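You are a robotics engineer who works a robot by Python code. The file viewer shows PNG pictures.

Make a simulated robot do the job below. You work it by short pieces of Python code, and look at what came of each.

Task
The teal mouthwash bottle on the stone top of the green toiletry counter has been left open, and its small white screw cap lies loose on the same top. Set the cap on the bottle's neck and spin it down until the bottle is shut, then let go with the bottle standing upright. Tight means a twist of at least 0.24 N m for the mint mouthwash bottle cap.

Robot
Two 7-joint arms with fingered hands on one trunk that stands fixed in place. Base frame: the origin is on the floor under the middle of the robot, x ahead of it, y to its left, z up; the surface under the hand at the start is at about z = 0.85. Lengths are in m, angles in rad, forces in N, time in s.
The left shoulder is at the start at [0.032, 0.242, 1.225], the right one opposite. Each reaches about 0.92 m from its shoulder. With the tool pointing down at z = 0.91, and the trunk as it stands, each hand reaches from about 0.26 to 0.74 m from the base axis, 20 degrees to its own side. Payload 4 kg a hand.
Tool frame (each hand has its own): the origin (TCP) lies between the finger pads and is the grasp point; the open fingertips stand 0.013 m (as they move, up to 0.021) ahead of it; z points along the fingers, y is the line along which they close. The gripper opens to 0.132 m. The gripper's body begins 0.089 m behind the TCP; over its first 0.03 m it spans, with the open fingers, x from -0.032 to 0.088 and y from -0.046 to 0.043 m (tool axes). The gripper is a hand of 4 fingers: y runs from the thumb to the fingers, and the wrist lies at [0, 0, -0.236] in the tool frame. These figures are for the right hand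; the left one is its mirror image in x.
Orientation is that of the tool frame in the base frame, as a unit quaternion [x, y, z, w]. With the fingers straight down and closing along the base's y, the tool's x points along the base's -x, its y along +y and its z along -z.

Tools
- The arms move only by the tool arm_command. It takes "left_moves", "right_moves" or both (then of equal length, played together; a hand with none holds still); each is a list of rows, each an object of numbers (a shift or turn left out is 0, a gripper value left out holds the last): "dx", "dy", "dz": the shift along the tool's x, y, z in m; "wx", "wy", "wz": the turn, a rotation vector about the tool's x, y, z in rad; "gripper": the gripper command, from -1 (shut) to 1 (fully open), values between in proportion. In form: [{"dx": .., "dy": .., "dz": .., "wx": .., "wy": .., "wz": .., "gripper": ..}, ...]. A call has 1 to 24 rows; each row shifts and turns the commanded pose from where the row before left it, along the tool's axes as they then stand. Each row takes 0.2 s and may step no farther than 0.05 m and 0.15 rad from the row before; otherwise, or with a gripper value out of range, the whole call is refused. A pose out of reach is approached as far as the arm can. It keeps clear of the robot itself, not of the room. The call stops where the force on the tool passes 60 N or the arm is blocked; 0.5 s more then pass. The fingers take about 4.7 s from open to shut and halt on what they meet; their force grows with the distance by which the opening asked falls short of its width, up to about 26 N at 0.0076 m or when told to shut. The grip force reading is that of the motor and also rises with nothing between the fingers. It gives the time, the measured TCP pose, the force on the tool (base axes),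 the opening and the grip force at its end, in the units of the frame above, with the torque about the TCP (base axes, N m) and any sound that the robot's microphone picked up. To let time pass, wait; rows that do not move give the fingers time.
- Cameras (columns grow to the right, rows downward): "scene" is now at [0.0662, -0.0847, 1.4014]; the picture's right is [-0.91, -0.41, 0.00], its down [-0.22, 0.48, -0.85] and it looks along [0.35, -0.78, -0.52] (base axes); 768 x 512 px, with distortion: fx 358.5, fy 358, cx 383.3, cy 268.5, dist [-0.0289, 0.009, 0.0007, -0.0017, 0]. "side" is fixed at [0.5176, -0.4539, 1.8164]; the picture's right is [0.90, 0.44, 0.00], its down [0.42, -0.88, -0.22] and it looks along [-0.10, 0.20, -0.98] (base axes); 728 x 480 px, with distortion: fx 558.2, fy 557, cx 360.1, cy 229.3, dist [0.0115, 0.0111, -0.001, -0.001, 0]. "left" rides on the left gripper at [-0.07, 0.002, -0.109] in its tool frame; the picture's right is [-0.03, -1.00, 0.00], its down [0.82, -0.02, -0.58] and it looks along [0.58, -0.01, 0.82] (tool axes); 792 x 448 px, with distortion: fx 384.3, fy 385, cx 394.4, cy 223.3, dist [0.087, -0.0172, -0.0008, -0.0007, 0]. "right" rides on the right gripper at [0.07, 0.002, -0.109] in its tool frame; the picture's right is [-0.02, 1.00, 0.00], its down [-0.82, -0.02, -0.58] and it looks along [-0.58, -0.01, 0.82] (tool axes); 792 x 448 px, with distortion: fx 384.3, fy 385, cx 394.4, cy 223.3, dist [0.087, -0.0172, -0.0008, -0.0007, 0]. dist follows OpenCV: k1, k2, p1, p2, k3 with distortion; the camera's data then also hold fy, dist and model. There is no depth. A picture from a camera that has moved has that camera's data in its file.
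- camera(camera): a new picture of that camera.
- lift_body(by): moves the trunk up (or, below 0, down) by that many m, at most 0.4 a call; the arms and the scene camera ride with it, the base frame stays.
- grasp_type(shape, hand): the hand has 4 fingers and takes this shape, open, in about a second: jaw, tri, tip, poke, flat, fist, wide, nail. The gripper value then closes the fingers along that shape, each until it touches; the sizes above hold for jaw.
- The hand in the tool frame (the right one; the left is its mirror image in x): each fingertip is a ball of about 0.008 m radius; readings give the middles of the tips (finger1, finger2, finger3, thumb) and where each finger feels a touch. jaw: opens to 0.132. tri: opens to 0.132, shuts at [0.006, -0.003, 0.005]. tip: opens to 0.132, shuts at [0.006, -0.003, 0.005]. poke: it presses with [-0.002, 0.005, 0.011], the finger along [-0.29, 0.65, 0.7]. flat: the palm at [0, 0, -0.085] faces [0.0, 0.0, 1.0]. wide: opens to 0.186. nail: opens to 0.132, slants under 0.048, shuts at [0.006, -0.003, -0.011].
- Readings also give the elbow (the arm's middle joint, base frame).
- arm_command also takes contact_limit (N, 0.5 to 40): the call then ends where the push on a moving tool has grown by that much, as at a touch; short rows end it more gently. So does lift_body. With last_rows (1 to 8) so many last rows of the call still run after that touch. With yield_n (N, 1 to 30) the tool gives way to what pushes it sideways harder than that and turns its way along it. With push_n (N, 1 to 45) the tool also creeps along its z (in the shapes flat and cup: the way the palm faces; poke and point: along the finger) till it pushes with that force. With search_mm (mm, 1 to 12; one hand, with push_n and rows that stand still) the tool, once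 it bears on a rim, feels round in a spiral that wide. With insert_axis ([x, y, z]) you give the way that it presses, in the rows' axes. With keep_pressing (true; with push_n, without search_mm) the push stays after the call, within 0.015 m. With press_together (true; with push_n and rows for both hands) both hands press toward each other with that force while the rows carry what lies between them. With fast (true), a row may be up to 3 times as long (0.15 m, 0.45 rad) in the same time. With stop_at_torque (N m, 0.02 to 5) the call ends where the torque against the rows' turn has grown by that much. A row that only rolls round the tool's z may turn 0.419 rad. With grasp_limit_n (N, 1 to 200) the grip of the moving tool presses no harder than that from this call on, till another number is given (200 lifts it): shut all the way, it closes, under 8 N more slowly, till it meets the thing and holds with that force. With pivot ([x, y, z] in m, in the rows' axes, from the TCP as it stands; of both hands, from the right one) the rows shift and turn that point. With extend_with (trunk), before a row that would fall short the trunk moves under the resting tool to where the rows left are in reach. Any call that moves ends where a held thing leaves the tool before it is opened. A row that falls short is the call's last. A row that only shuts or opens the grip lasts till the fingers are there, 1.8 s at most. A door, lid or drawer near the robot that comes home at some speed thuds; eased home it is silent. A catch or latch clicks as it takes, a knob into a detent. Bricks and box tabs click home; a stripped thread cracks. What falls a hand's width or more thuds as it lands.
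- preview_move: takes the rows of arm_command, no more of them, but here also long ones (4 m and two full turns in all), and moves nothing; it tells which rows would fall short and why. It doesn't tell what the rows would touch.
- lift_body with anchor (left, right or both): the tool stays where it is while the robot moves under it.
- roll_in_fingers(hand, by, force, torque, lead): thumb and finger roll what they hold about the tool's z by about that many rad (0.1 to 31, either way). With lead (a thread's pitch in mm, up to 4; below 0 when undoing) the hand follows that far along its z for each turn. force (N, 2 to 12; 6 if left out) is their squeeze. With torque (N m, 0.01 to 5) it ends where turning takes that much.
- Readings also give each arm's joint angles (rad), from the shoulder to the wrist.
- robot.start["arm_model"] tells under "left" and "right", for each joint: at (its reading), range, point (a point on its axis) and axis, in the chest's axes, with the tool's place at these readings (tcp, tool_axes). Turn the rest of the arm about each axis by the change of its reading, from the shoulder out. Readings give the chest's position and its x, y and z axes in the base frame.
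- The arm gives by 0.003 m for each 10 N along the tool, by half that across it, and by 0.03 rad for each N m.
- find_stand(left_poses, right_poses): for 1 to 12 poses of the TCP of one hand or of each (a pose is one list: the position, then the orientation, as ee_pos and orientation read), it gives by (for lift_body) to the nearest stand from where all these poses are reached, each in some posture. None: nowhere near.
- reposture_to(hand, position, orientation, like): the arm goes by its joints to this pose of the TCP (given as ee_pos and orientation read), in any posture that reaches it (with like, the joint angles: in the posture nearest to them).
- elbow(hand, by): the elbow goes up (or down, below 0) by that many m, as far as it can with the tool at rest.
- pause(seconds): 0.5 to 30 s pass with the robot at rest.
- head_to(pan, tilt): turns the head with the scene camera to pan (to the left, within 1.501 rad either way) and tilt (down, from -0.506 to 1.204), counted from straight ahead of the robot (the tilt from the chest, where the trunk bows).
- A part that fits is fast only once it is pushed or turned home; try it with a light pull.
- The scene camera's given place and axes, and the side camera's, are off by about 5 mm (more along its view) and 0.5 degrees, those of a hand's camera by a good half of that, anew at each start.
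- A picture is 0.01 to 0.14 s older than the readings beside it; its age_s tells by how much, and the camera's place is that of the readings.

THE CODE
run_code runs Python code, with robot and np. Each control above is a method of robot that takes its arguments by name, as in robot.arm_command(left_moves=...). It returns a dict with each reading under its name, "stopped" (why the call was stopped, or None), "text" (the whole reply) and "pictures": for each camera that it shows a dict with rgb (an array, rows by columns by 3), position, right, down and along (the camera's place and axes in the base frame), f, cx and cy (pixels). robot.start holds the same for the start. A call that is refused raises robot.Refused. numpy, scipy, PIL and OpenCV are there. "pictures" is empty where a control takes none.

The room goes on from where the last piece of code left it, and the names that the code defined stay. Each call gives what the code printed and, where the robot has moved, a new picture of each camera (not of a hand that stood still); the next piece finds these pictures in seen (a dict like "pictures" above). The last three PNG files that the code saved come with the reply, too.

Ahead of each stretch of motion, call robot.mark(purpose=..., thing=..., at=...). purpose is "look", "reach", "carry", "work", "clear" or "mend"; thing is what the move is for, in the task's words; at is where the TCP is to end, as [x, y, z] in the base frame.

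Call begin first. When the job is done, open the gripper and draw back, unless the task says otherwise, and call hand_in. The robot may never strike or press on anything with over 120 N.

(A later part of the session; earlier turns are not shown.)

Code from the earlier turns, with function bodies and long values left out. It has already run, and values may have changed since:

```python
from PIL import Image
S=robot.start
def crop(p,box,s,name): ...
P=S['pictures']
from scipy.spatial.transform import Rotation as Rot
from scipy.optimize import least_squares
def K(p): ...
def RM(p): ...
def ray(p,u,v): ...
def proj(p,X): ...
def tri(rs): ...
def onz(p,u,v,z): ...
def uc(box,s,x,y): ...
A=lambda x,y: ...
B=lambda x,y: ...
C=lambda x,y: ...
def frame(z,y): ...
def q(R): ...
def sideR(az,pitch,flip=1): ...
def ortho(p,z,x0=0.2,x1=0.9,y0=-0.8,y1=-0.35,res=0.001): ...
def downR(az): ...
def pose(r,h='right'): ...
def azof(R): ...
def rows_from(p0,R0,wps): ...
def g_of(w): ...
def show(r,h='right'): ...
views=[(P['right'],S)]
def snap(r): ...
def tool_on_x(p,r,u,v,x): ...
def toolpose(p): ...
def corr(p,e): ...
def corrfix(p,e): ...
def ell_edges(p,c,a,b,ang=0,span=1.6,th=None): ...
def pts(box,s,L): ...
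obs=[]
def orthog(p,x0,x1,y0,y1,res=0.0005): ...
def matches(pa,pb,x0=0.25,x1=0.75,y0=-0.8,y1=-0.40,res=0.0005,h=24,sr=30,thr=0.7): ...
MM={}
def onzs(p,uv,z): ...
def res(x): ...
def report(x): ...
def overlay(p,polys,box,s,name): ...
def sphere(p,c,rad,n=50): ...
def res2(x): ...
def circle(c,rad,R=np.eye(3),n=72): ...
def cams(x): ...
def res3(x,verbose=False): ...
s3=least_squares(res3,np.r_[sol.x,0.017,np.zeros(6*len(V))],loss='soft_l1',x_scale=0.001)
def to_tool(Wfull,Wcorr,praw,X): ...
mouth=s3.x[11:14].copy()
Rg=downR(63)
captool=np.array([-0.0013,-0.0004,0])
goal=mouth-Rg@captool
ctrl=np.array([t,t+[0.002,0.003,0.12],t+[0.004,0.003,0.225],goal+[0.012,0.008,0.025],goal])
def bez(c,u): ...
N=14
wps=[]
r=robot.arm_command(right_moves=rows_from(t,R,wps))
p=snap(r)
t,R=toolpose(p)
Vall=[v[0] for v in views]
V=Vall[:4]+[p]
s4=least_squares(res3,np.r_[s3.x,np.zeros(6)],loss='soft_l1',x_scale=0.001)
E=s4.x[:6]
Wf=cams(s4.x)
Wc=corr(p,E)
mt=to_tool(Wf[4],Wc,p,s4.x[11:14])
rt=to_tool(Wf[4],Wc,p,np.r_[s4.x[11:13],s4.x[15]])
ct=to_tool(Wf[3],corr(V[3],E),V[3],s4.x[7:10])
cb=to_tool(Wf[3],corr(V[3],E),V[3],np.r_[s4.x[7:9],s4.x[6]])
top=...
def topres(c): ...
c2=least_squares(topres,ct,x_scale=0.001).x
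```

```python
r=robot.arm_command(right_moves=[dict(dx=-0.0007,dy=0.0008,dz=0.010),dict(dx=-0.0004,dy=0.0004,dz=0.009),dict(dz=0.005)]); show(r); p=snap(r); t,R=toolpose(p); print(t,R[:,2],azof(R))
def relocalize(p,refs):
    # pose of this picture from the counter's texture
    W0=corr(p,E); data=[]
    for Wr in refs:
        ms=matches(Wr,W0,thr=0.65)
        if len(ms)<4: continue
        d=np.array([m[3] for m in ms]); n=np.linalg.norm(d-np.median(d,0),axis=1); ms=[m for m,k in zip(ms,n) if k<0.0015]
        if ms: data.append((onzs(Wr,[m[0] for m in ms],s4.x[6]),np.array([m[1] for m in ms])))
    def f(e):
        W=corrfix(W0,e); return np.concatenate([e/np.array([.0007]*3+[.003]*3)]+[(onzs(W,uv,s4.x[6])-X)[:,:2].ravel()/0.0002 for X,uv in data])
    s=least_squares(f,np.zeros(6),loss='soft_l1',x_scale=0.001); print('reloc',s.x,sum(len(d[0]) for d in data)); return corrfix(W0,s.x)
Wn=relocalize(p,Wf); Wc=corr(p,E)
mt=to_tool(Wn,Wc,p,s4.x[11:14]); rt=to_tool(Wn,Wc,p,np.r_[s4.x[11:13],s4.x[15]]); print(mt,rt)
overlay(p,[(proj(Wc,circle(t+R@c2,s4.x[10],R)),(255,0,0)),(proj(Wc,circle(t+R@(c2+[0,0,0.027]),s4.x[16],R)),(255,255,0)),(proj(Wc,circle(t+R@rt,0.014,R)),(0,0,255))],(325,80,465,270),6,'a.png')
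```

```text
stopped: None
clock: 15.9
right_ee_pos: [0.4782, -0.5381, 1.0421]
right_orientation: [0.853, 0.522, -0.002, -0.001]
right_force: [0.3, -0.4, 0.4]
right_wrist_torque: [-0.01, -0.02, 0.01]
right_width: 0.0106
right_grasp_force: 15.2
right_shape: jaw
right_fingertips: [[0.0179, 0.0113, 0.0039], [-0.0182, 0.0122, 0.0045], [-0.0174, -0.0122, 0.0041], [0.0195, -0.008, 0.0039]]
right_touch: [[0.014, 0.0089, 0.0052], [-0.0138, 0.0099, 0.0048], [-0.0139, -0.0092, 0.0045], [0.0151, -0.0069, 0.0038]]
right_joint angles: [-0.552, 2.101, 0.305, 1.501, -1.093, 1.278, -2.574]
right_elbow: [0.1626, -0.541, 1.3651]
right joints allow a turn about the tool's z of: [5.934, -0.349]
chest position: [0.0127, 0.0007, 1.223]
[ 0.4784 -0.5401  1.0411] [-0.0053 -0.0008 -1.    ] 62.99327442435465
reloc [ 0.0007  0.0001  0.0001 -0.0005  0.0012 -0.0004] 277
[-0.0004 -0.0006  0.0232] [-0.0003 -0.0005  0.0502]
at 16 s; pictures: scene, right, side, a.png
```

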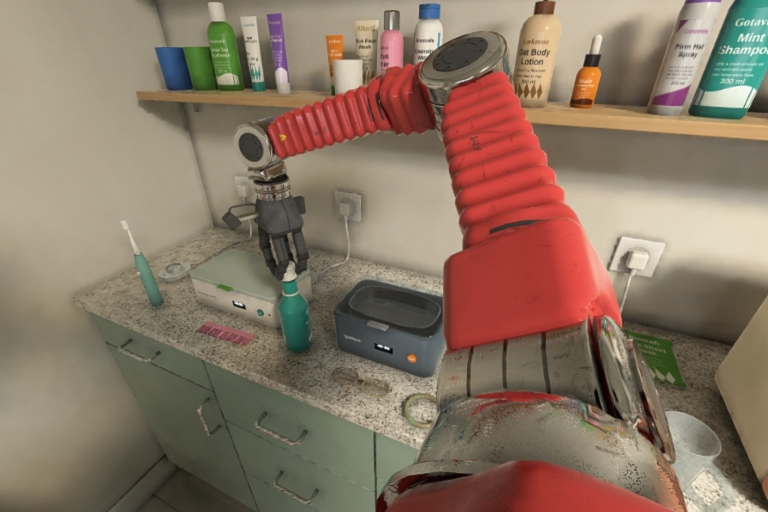

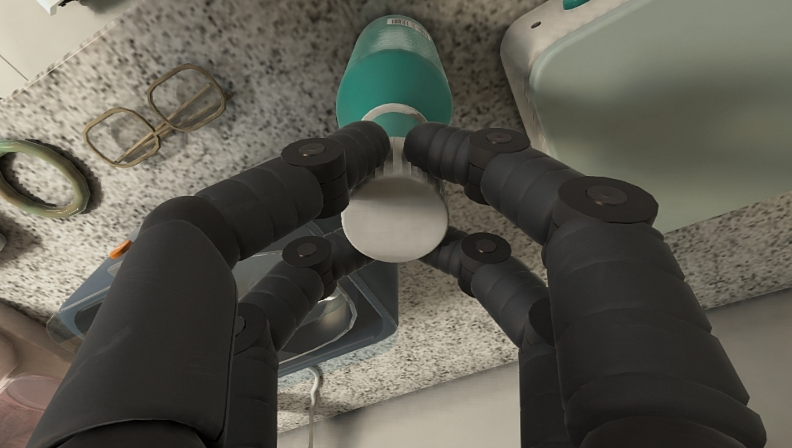

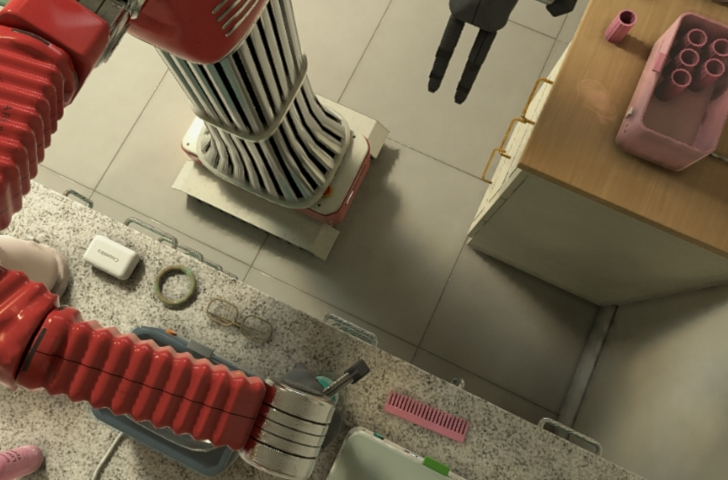

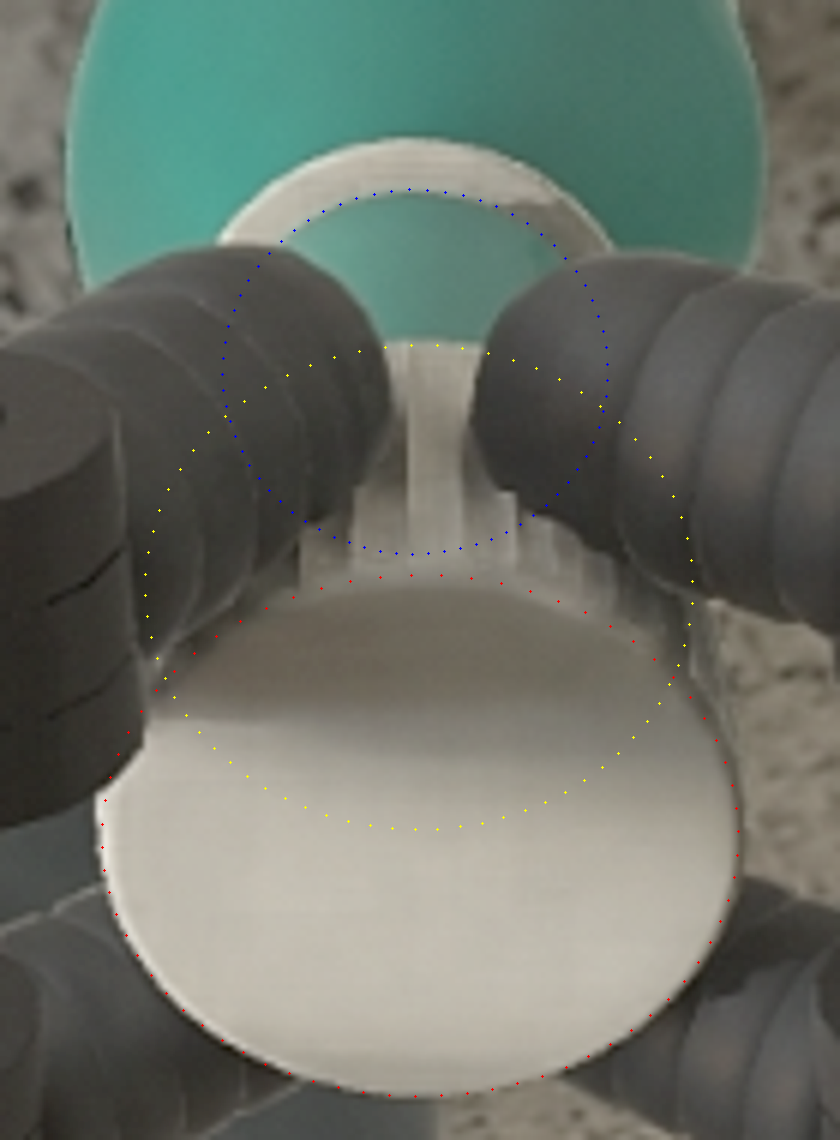

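```python
rows=[dict(dx=0.0005,dy=-0.0001,dz=0.002)]+[dict(dz=0.002)]*15
r=robot.arm_command(right_moves=rows,contact_limit=3); show(r); p=snap(r); t,R=toolpose(p); print(t,R[:,2],azof(R))
def check(p,name='a.png'):
    global Wn,Wc,mt,rt
    t,R=toolpose(p)
    Wn=relocalize(p,Wf); Wc=corr(p,E)
    mt=to_tool(Wn,Wc,p,s4.x[11:14]); rt=to_tool(Wn,Wc,p,np.r_[s4.x[11:13],s4.x[15]]); print('mouth, ring in tool',mt,rt)
    overlay(p,[(proj(Wc,circle(t+R@c2,s4.x[10],R)),(255,0,0)),(proj(Wc,circle(t+R@(c2+[0,0,0.027]),s4.x[16],R)),(255,255,0)),(proj(Wc,circle(t+R@rt,0.014,R)),(0,0,255))],(305,0,485,275),4,name)
check(p)
```

```text
stopped: stopped in row 16 (right hand): the force on the tool changed by as much as was asked; the commanded pose now lies on the row's line, as far along as the tool got
clock: 19.6
right_ee_pos: [0.478, -0.5397, 1.0155]
right_orientation: [0.853, 0.522, -0.001, -0.001]
right_force: [-0.4, 1.3, 0.4]
right_wrist_torque: [-0.02, 0.0, -0.01]
right_width: 0.0106
right_grasp_force: 15.4
right_shape: jaw
right_fingertips: [[0.0179, 0.0113, 0.0039], [-0.0182, 0.0122, 0.0045], [-0.0174, -0.0122, 0.0041], [0.0195, -0.008, 0.0039]]
right_touch: [[0.0141, 0.009, 0.0052], [-0.0141, 0.0098, 0.0049], [-0.0141, -0.0096, 0.0037], [0.015, -0.0071, 0.0045]]
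right_joint angles: [-0.599, 2.091, 0.3, 1.513, -1.108, 1.22, -2.567]
right_elbow: [0.165, -0.5448, 1.3529]
right joints allow a turn about the tool's z of: [5.934, -0.349]
chest position: [0.0125, 0.0008, 1.223]
stopped in row 16 (right hand): the force on the tool changed by as much as was asked; the commanded pose now lies on the row's line, as far along as the tool got
[ 0.4795 -0.5395  1.0149] [-0.0032 -0.0013 -1.    ] 63.009843275082396
reloc [-0.0009 -0.0008 -0.0007  0.0003  0.0015 -0.0006] 237
mouth, ring in tool [-0.     -0.0003 -0.004 ] [ 0.0001 -0.0002  0.023 ]
at 20 s; pictures: scene, right, side, a.png
```

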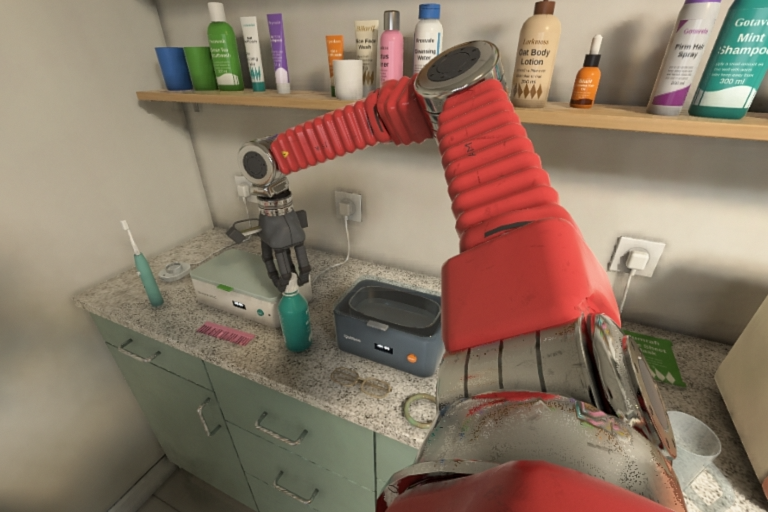

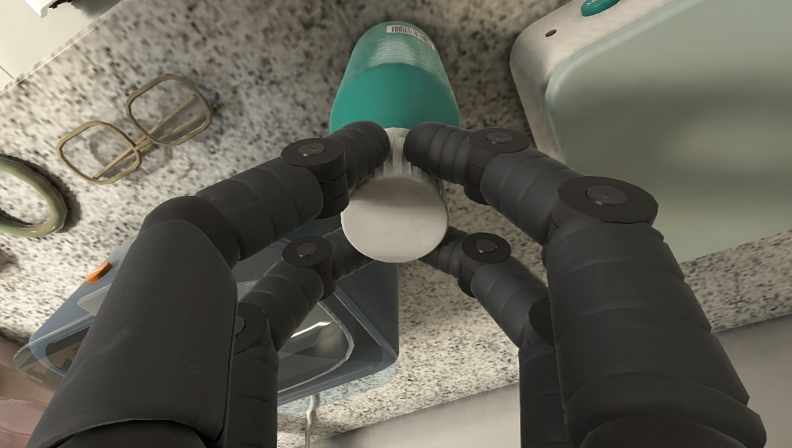

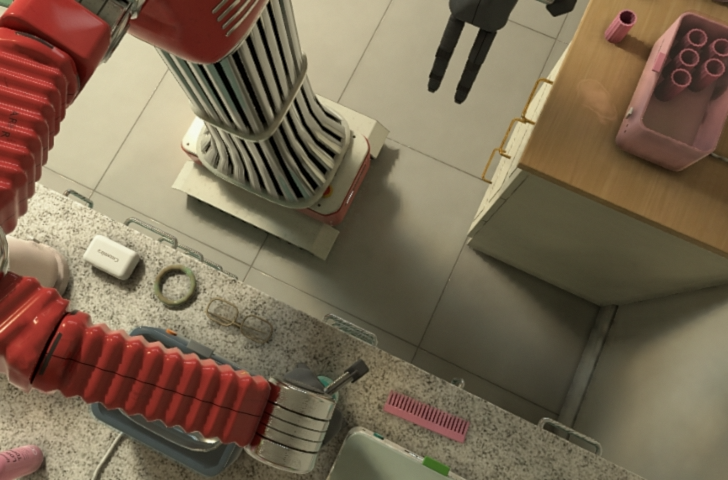

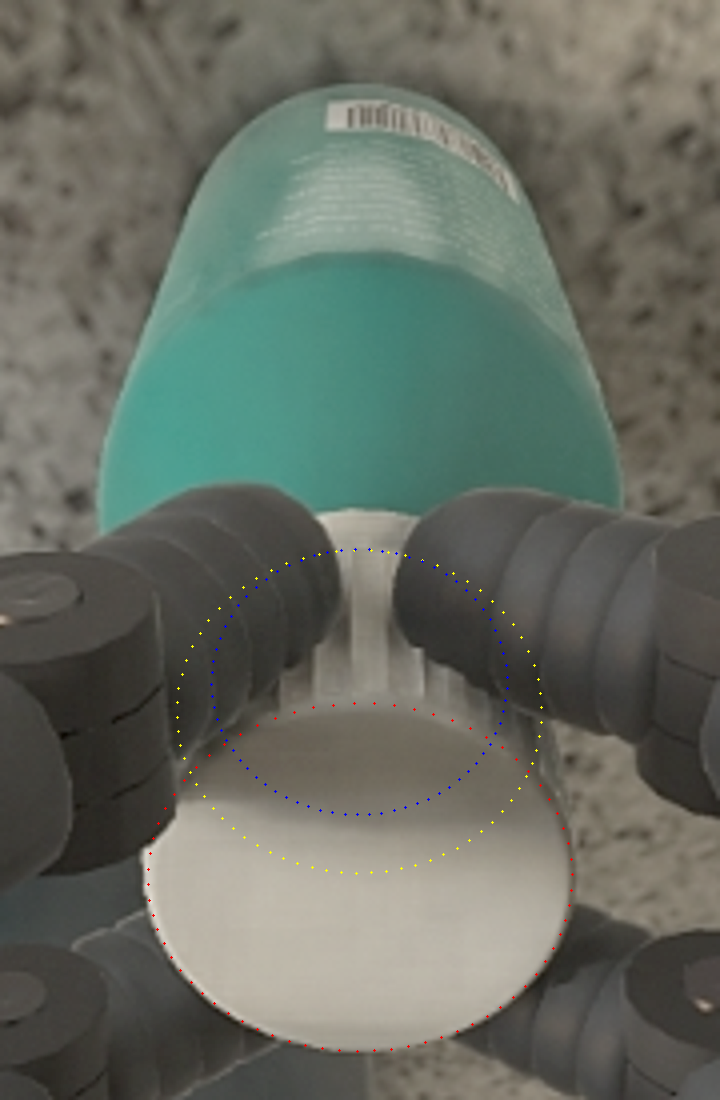

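```python
robot.mark(purpose='work',thing='small white screw cap',at=[0.478,-0.540,1.012])
piv=[-0.0007,-0.0003,0]
try:
    r=robot.arm_command(right_moves=[dict(wz=0.0)]+[dict(wz=0.25)]*9,push_n=10,stop_at_torque=0.12,pivot=piv)
except robot.Refused as e:
    print('refused',e)
else:
    show(r); p=snap(r); t,R=toolpose(p); print(t,R[:,2],azof(R)); check(p)
    crop(robot.camera(camera='scene')['pictures']['scene'],(220,260,340,370),8,'b.png')
```

```text
stopped: None
clock: 22.0
right_ee_pos: [0.477, -0.5397, 1.0126]
right_orientation: [0.841, -0.54, 0.002, 0.002]
right_force: [-0.1, 0.6, 8.6]
right_wrist_torque: [0.02, 0.02, 0.06]
right_width: 0.0107
right_grasp_force: 14.6
right_shape: jaw
right_fingertips: [[0.0179, 0.0113, 0.0039], [-0.0182, 0.0122, 0.0045], [-0.0174, -0.0122, 0.0041], [0.0195, -0.008, 0.0039]]
right_touch: [[0.0133, 0.0076, 0.0045], [-0.0139, 0.0094, 0.0048], [-0.0139, -0.0108, 0.0053], [0.0154, -0.0075, 0.0043]]
right_joint angles: [-0.545, 2.33, -0.024, 1.518, -0.782, 0.998, -0.492]
right_elbow: [0.1931, -0.4988, 1.4065]
right joints allow a turn about the tool's z of: [3.665, -2.618]
chest position: [0.0121, 0.0013, 1.224]
[ 0.4788 -0.54    1.0126] [ 0.0013 -0.0063 -1.    ] -65.25518895002784
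reloc [-0.0006 -0.0002 -0.0004  0.0001  0.0005  0.0008] 75
mouth, ring in tool [ 0.0001 -0.0001 -0.006 ] [-0.0001 -0.0001  0.021 ]
at 22 s; pictures: scene, right, side, a.png, b.png
```

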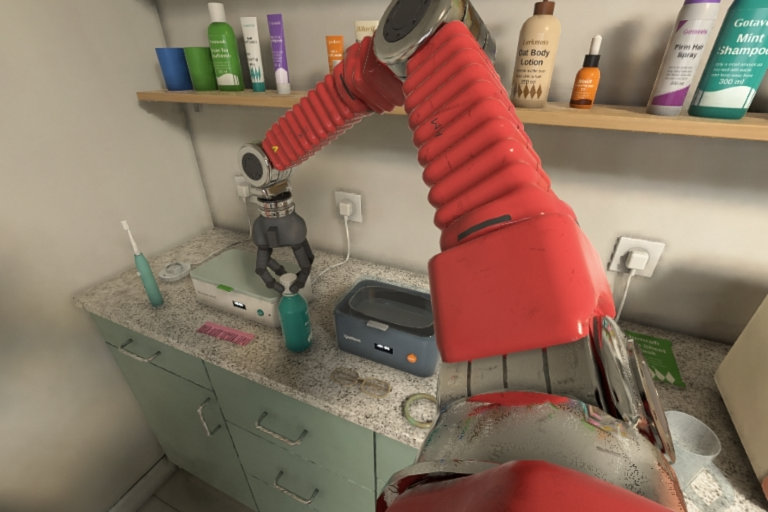

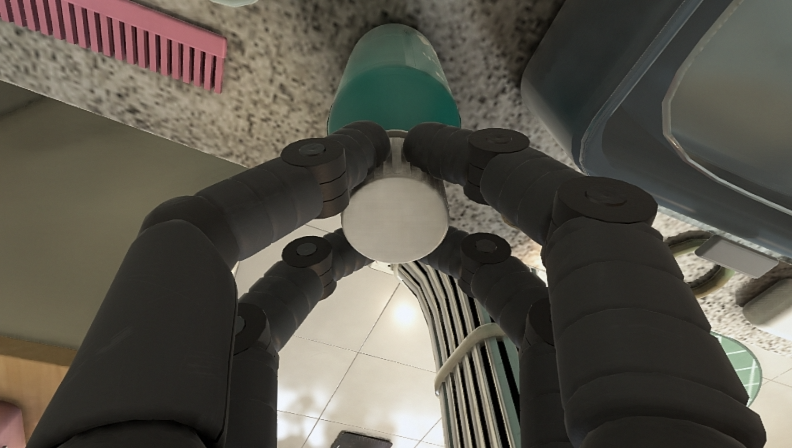

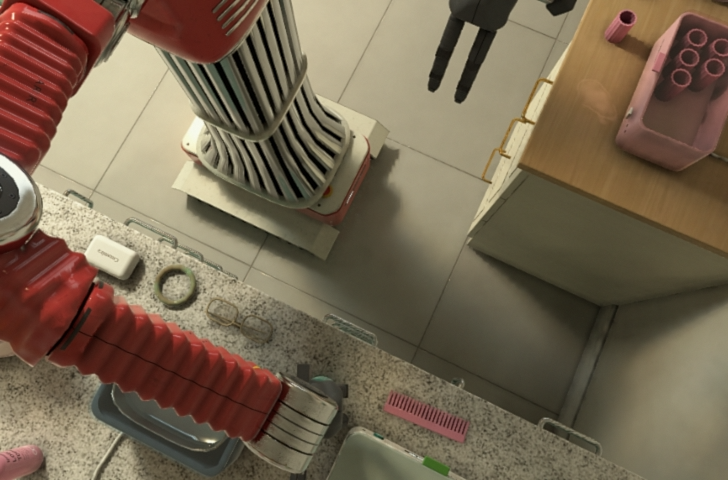

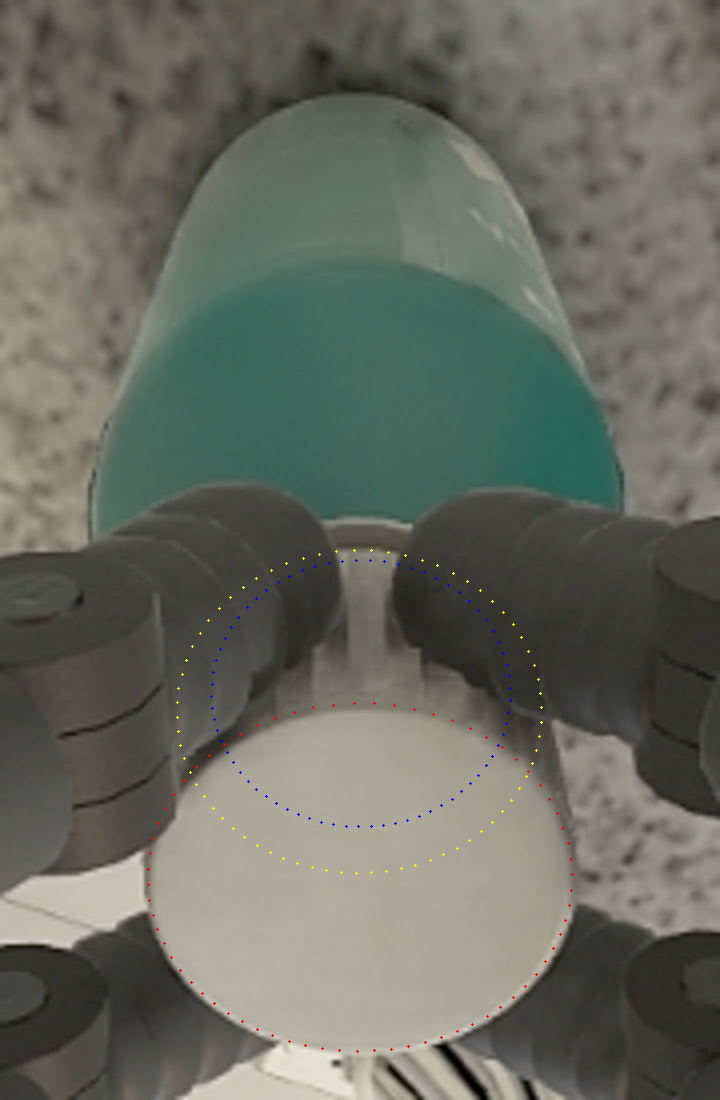

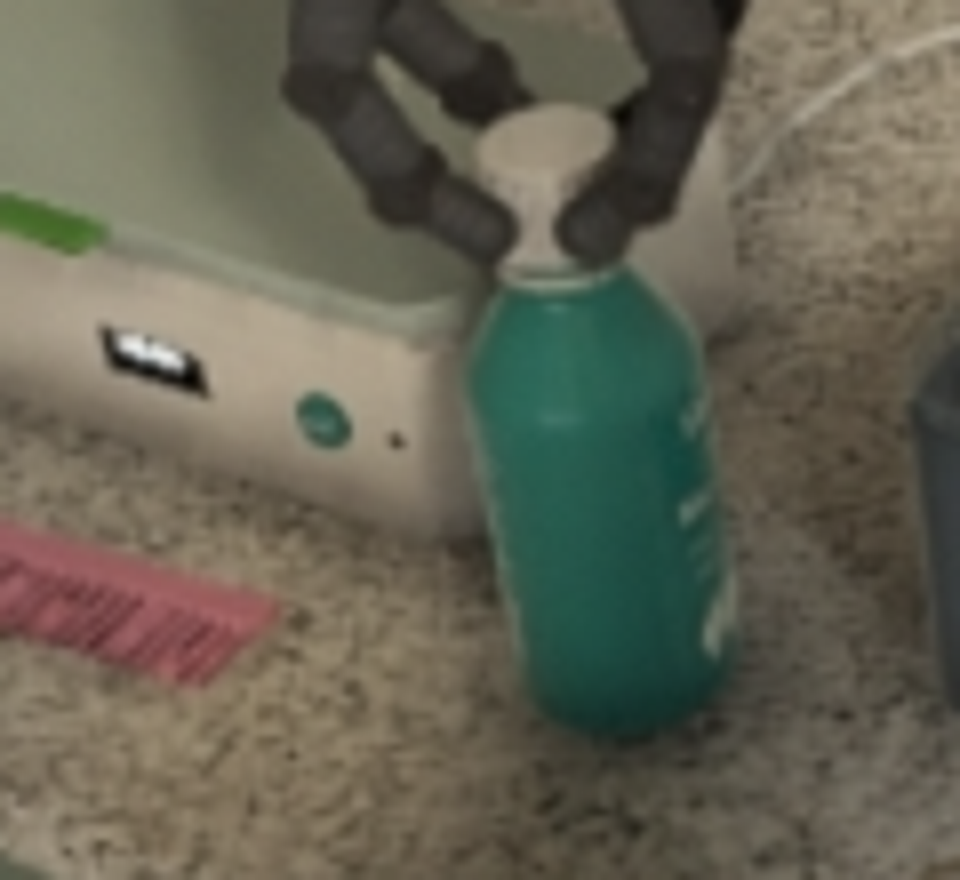

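```python
def scene_avg(n=6):
    ps=[robot.camera(camera='scene')['pictures']['scene'] for _ in range(n)]
    d=dict(ps[-1]); d['rgb']=np.mean([a['rgb'] for a in ps],0).astype(np.uint8); return d
sc=[P['scene'],scene_avg(1)]
def strip(name='b.png'):
    ims=[]
    for s_ in sc[-5:]:
        a=s_['rgb'][265:360,270:320].astype(float); a=np.clip(a*110/a.mean(),0,255).astype(np.uint8)
        ims.append(np.array(Image.fromarray(a).resize((350,665),Image.BICUBIC)))
    Image.fromarray(np.hstack(ims)).save(name)
r=robot.arm_command(right_moves=[dict(wz=0.1)]+[dict(wz=0.2)]*15,push_n=16,stop_at_torque=0.10,pivot=piv)
show(r); p=snap(r); sc.append(scene_avg(1)); t,R=toolpose(p); print(t,R[:,2],azof(R)); check(p); strip()
```

```text
stopped: None
clock: 25.9
right_ee_pos: [0.4792, -0.5374, 1.0102]
right_orientation: [0.521, 0.853, 0.0, 0.005]
right_force: [-0.4, -0.2, 16.3]
right_wrist_torque: [0.07, 0.01, 0.16]
right_width: 0.0112
right_grasp_force: 15.0
right_shape: jaw
right_fingertips: [[0.0177, 0.0097, 0.0034], [-0.0176, 0.0103, 0.0039], [-0.0174, -0.0122, 0.0041], [0.0195, -0.008, 0.0039]]
right_touch: [[0.0139, 0.008, 0.007], [-0.0143, 0.0086, 0.0048], [-0.0145, -0.0093, 0.0062], [0.015, -0.0059, 0.0039]]
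right_joint angles: [-0.597, 2.581, -0.281, 1.524, -0.328, 0.838, 2.313]
right_elbow: [0.2343, -0.4355, 1.4415]
right joints allow a turn about the tool's z of: [0.524, -5.76]
chest position: [0.0126, 0.001, 1.2244]
[ 0.4798 -0.5386  1.0109] [ 0.0089 -0.0045 -0.9999] 117.16710162126694
reloc [-0.0001  0.0006 -0.0008 -0.0039  0.0034  0.0019] 91
mouth, ring in tool [-0.0011 -0.0021 -0.008 ] [-0.0008 -0.0021  0.019 ]
at 26 s; pictures: scene, right, side, a.png, b.png
```

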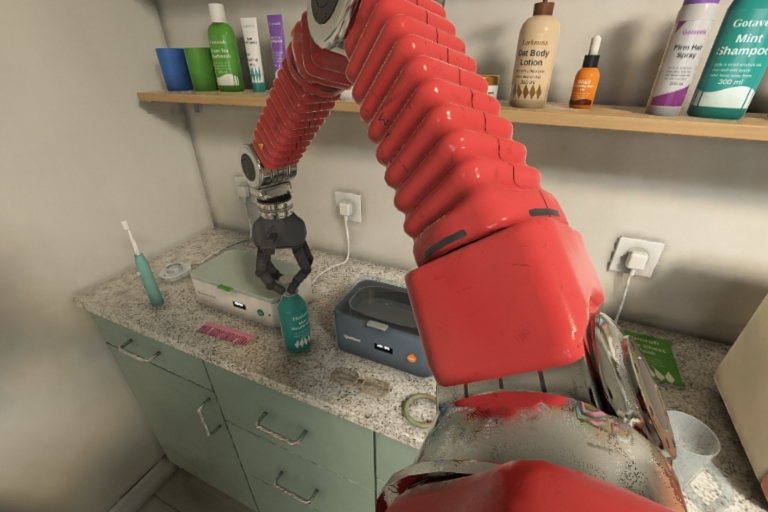

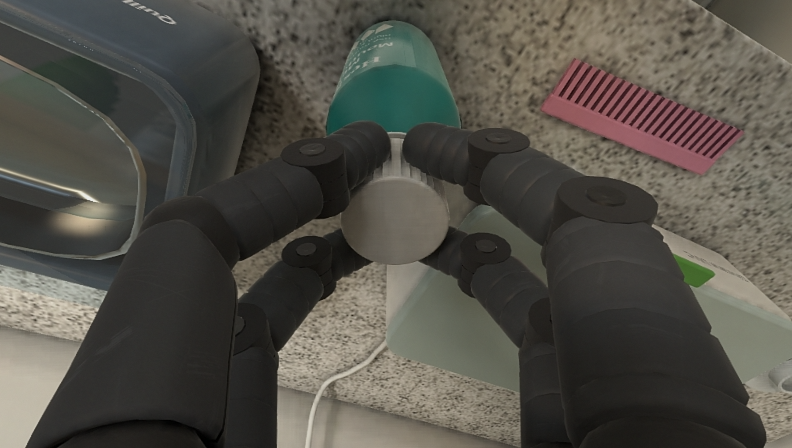

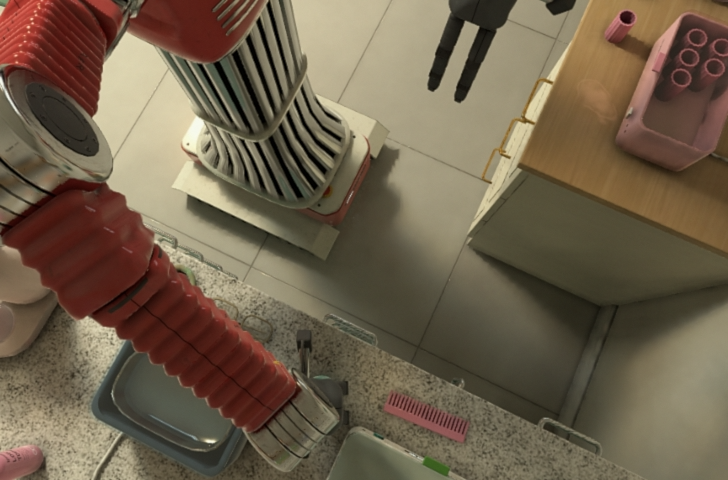

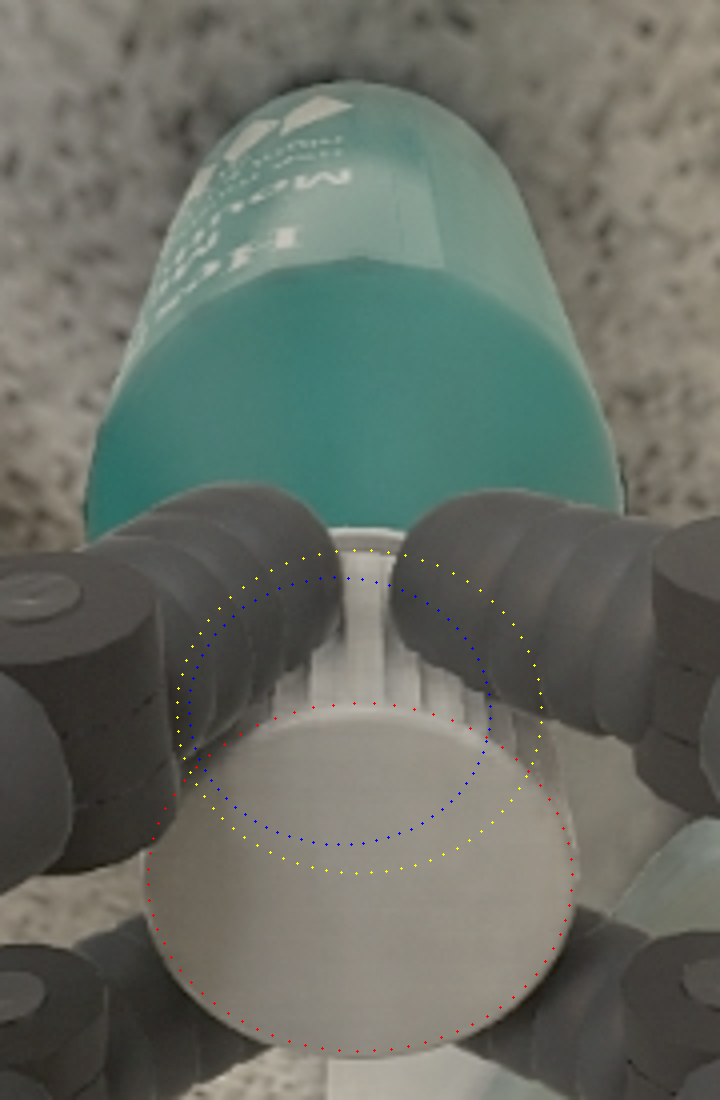

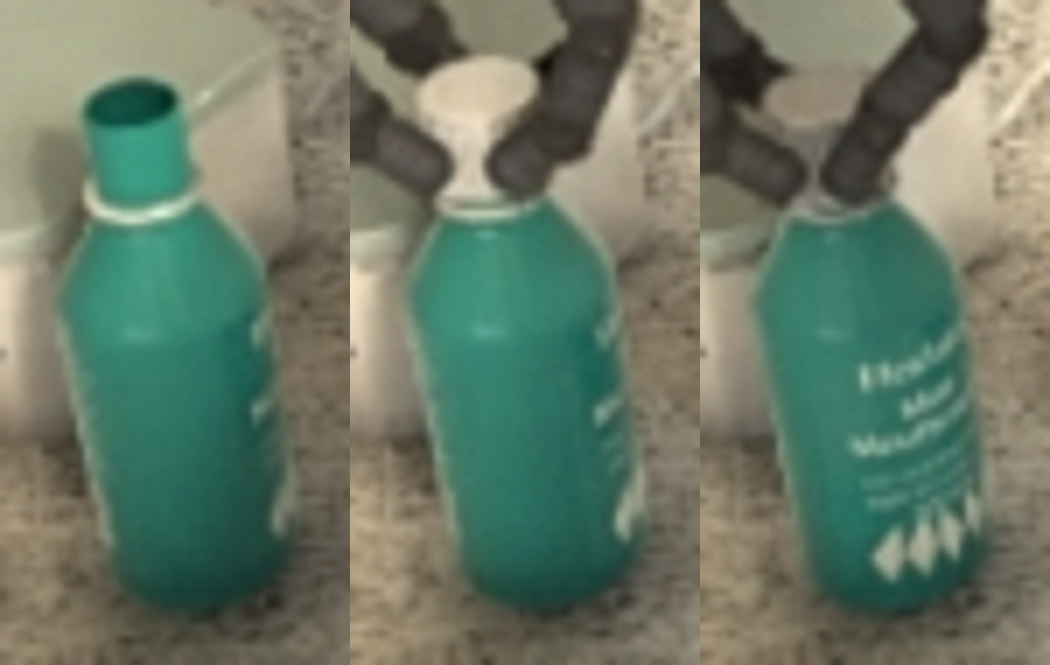

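```python
c=robot.camera(camera='left'); print(c.keys()); print(c['text'][:600])
pL,RL=pose(r,'left'); print(pL,r['left_joint angles'])
print('cabinet corner',tri([ray(P['side'],520,168),ray(P['right'],720,148)]))
for y in (-0.33,-0.37,-0.41,-0.45):
  for az in (-65,-80):
    RLg=sideR(az,10,1); 
    if RLg[2,0]>0: RLg=sideR(az,10,-1)
    G=np.array([0.46,y,0.94])
    lr=rows_from(pL,RL,[(G-0.07*RLg[:,2],RLg),(G,RLg),(G,RLg)])
    rr=rows_from(t,R,[(t+[0,0,0.03],downR(140)),(np.array([0.46,y,1.04]),downR(215)),(np.array([0.46,y,1.04]),downR(140))])
    print(y,az,robot.preview_move(left_moves=lr,right_moves=rr)['text'].split('fingertips')[0][:500])
```

```text
dict_keys(['stopped', 'text', 'taken', 'pictures'])
taken
[ 0.4688 -0.035   1.1716] [1.857, 0.143, -1.353, 1.45, -1.358, 1.845, -0.208]
cabinet corner (array([0.647 , 0.0389, 0.7117]), [np.float64(0.005196423037248643), np.float64(0.005196423037248636)])
-0.33 -65 left hand would fall short: row 1, 2 (row 1: joint 5 at its end (1 is at the shoulder); short by 0.068 m and 0.384 rad; another posture of the arm reaches the last pose; with extend_with the robot looks for a place from which the rows are in reach)
left 
-0.33 -80 every row is in reach
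left 
-0.37 -65 left hand would fall short: row 1, 2, 3 (row 1: joint 5 at its end (1 is at the shoulder); short by 0.077 m and 0.384 rad; another posture of the arm reaches the last pose; with extend_with the robot looks for a place from which the rows are in reach)
left 
-0.37 -80 every row is in reach
left 
-0.41 -65 left hand would fall short: row 1, 2, 3 (row 1: joint 5 at its end (1 is at the shoulder); short by 0.085 m and 0.401 rad; another posture of the arm reaches the last pose; with extend_with the robot looks for a place from which the rows are in reach)
left 
-0.41 -80 every row is in reach
left 
-0.45 -65 left hand would fall short: row 1, 2, 3 (row 1: joint 5 at its end (1 is at the shoulder); short by 0.091 m and 0.384 rad; no clear posture reaches the last pose from here; with extend_with the robot looks for a place from which the rows are in reach)
left 
-0.45 -80 left hand would fall short: row 2, 3 (row 2: the arm would meet the robot's body; short by 0.022 m and 0.0 rad; the last pose is in reach with the trunk moved by -0.1 m; with extend_with the robot looks for a place from which the rows are in reach)
left
at 26 s; pictures: scene, side
```

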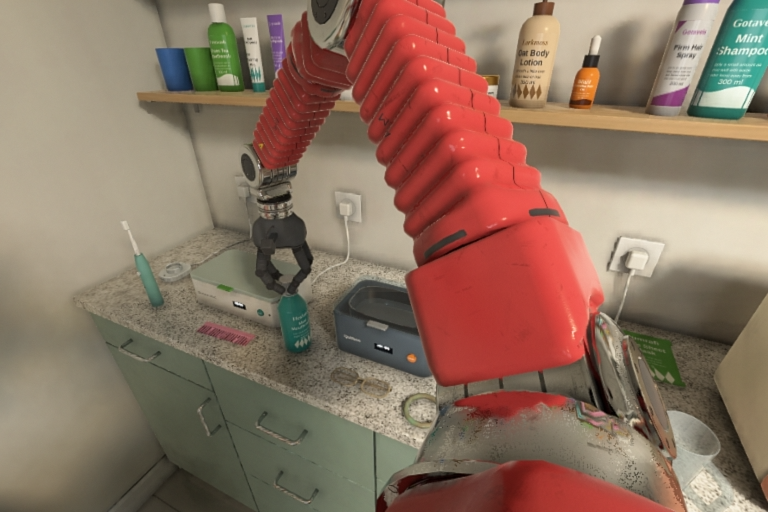

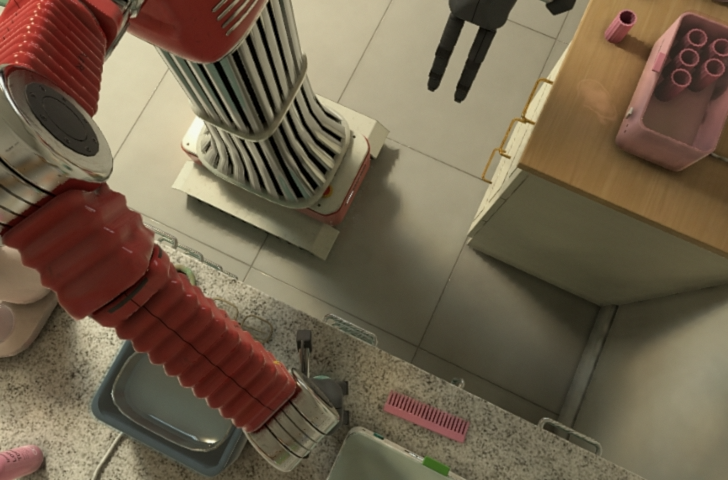

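```python
AM=S['arm_model']; cp=np.array(r['chest position']); CR=np.array(r['chest axes']).T
def fk(h,qq):
    m=AM[h]; Rr=np.eye(3); tt=np.zeros(3); ax=[];pt=[]
    for i in range(7):
        a=np.array(m['axis'][i]);a=a/np.linalg.norm(a);o=np.array(m['point'][i])
        ax.append(CR@Rr@a); pt.append(cp+CR@(Rr@o+tt))
        Ri=Rot.from_rotvec(a*(qq[i]-m['at'][i])).as_matrix(); tt=Rr@(o-Ri@o)+tt; Rr=Rr@Ri
    pos=cp+CR@(Rr@np.array(m['tcp'])+tt); Ro=CR@Rr@np.array(m['tool_axes']).T
    J=np.array([np.r_[np.cross(a,pos-o),a] for a,o in zip(ax,pt)]).T
    return pos,Ro,J,pt
def track(h,qq,wps):
    qq=np.array(qq,float);out=[]
    for w in wps:
        for _ in range(30):
            pos,Ro,J,pt=fk(h,qq); e=np.r_[w[0]-pos,Rot.from_matrix(w[1]@Ro.T).as_rotvec()]
            qq=qq+0.4*J.T@np.linalg.solve(J@J.T+1e-5*np.eye(6),e)
        out.append(qq.copy())
    return np.array(out),pt
def slerp(Ra,Rb,u): return Ra@Rot.from_rotvec(Rot.from_matrix(Ra.T@Rb).as_rotvec()*u).as_matrix()
def leftR(az,pitch):
    A_=sideR(az,pitch,1); return A_ if A_[2,0]<0 else sideR(az,pitch,-1)
for G in ([0.45,-0.39,0.95],[0.43,-0.39,0.97]):
  for az,pi_ in ((-80,10),(-88,15),(-88,22),(-95,15)):
    G=np.array(G);RLg=leftR(az,pi_)
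    w=[(bez([pL,G-0.15*RLg[:,2],G],u),slerp(RL,RLg,min(1,u*1.3))) for u in np.linspace(0.05,1,20)]
    Q,pt=track('left',r['left_joint angles'],w); print(G,az,pi_,np.round(Q[-1],2),'j5min %.2f j6min %.2f'%(Q[:,4].min(),Q[:,5].min()),'elbow',pt[3])
  w=[(t+(G+[0,0,0.1]-t)*u,downR(117+100*u)) for u in np.linspace(0.05,1,20)]
  Q,pt=track('right',r['right_joint angles'],w); print('right',np.round(Q[-1],2),pt[3])
```

```text
[ 0.45 -0.39  0.95] -80 10 [ 1.12 -0.18 -1.65  1.17 -2.95  0.02 -0.66] j5min -2.95 j6min 0.02 elbow [0.3309 0.1503 1.0583]
[ 0.45 -0.39  0.95] -88 15 [ 1.46 -0.28 -2.08  1.08 -2.1  -0.26 -1.01] j5min -2.26 j6min -0.26 elbow [0.3571 0.1183 1.1588]
[ 0.45 -0.39  0.95] -88 22 [ 1.19 -0.22 -1.57  1.1  -1.4   0.34 -2.2 ] j5min -2.12 j6min 0.26 elbow [0.3398 0.137  1.0845]
[ 0.45 -0.39  0.95] -95 15 [ 0.99 -0.27 -1.27  0.94 -1.22  0.59 -2.76] j5min -2.04 j6min 0.40 elbow [0.307  0.1207 1.0376]
right [-0.41  2.49  0.07  1.89 -0.8   0.92  1.24] [ 0.1833 -0.4528  1.4665]
[ 0.43 -0.39  0.97] -80 10 [ 1.13 -0.15 -1.63  1.29 -2.99  0.11 -0.61] j5min -2.99 j6min 0.11 elbow [0.335  0.1586 1.0613]
[ 0.43 -0.39  0.97] -88 15 [ 1.42 -0.22 -1.93  1.21 -2.19 -0.12 -1.04] j5min -2.30 j6min -0.12 elbow [0.3619 0.1382 1.1487]
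[ 0.43 -0.39  0.97] -88 22 [ 1.32 -0.2  -1.71  1.22 -1.49  0.23 -1.92] j5min -2.15 j6min 0.18 elbow [0.356  0.144  1.1205]
[ 0.43 -0.39  0.97] -95 15 [ 1.04 -0.22 -1.35  1.09 -1.26  0.5  -2.6 ] j5min -2.06 j6min 0.33 elbow [0.3189 0.1376 1.0452]
right [-0.31  2.49  0.04  1.95 -0.8   0.95  1.24] [ 0.1585 -0.4558  1.478 ]
at 26 s; pictures: none, as the robot has not moved
```

```python
G=np.array([0.45,-0.385,0.945]); meet=G+[0,0,0.105]
robot.mark(purpose='carry',thing='teal mouthwash bottle',at=[float(a) for a in meet])
t_on=t.copy()
wps=[(t+[0,0,dz],downR(117)) for dz in (0.004,0.009,0.015,0.020)]
r=robot.arm_command(right_moves=rows_from(t,R,wps))
show(r); p=snap(r); sc.append(scene_avg(1)); t,R=toolpose(p); print(t,R[:,2],azof(R)); check(p); strip()
```

```text
stopped: None
clock: 27.2
right_ee_pos: [0.4787, -0.5401, 1.0236]
right_orientation: [0.525, 0.851, -0.001, -0.004]
right_force: [0.3, -0.9, -1.7]
right_wrist_torque: [-0.01, -0.01, -0.02]
right_width: 0.0108
right_grasp_force: 15.5
right_shape: jaw
right_fingertips: [[0.0184, 0.0116, 0.0038], [-0.0185, 0.0121, 0.0036], [-0.0174, -0.0122, 0.0041], [0.0195, -0.008, 0.0039]]
right_touch: [[0.0139, 0.0086, 0.0049], [-0.0141, 0.0087, 0.0052], [-0.014, -0.0097, 0.0041], [0.0154, -0.0069, 0.0033]]
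right_joint angles: [-0.555, 2.513, -0.208, 1.508, -0.469, 0.92, 2.417]
right_elbow: [0.2186, -0.4576, 1.4403]
right joints allow a turn about the tool's z of: [0.524, -5.76]
chest position: [0.0138, -0.0007, 1.224]
[ 0.479  -0.5406  1.0228] [-0.0076 -0.0008 -1.    ] 116.7164180894147
reloc [ 0.0005  0.0006 -0.0013 -0.0013  0.0011 -0.003 ] 102
mouth, ring in tool [ 0.0005 -0.001   0.0034] [ 0.0005 -0.0008  0.0304]
at 27 s; pictures: scene, right, side, a.png, b.png
```

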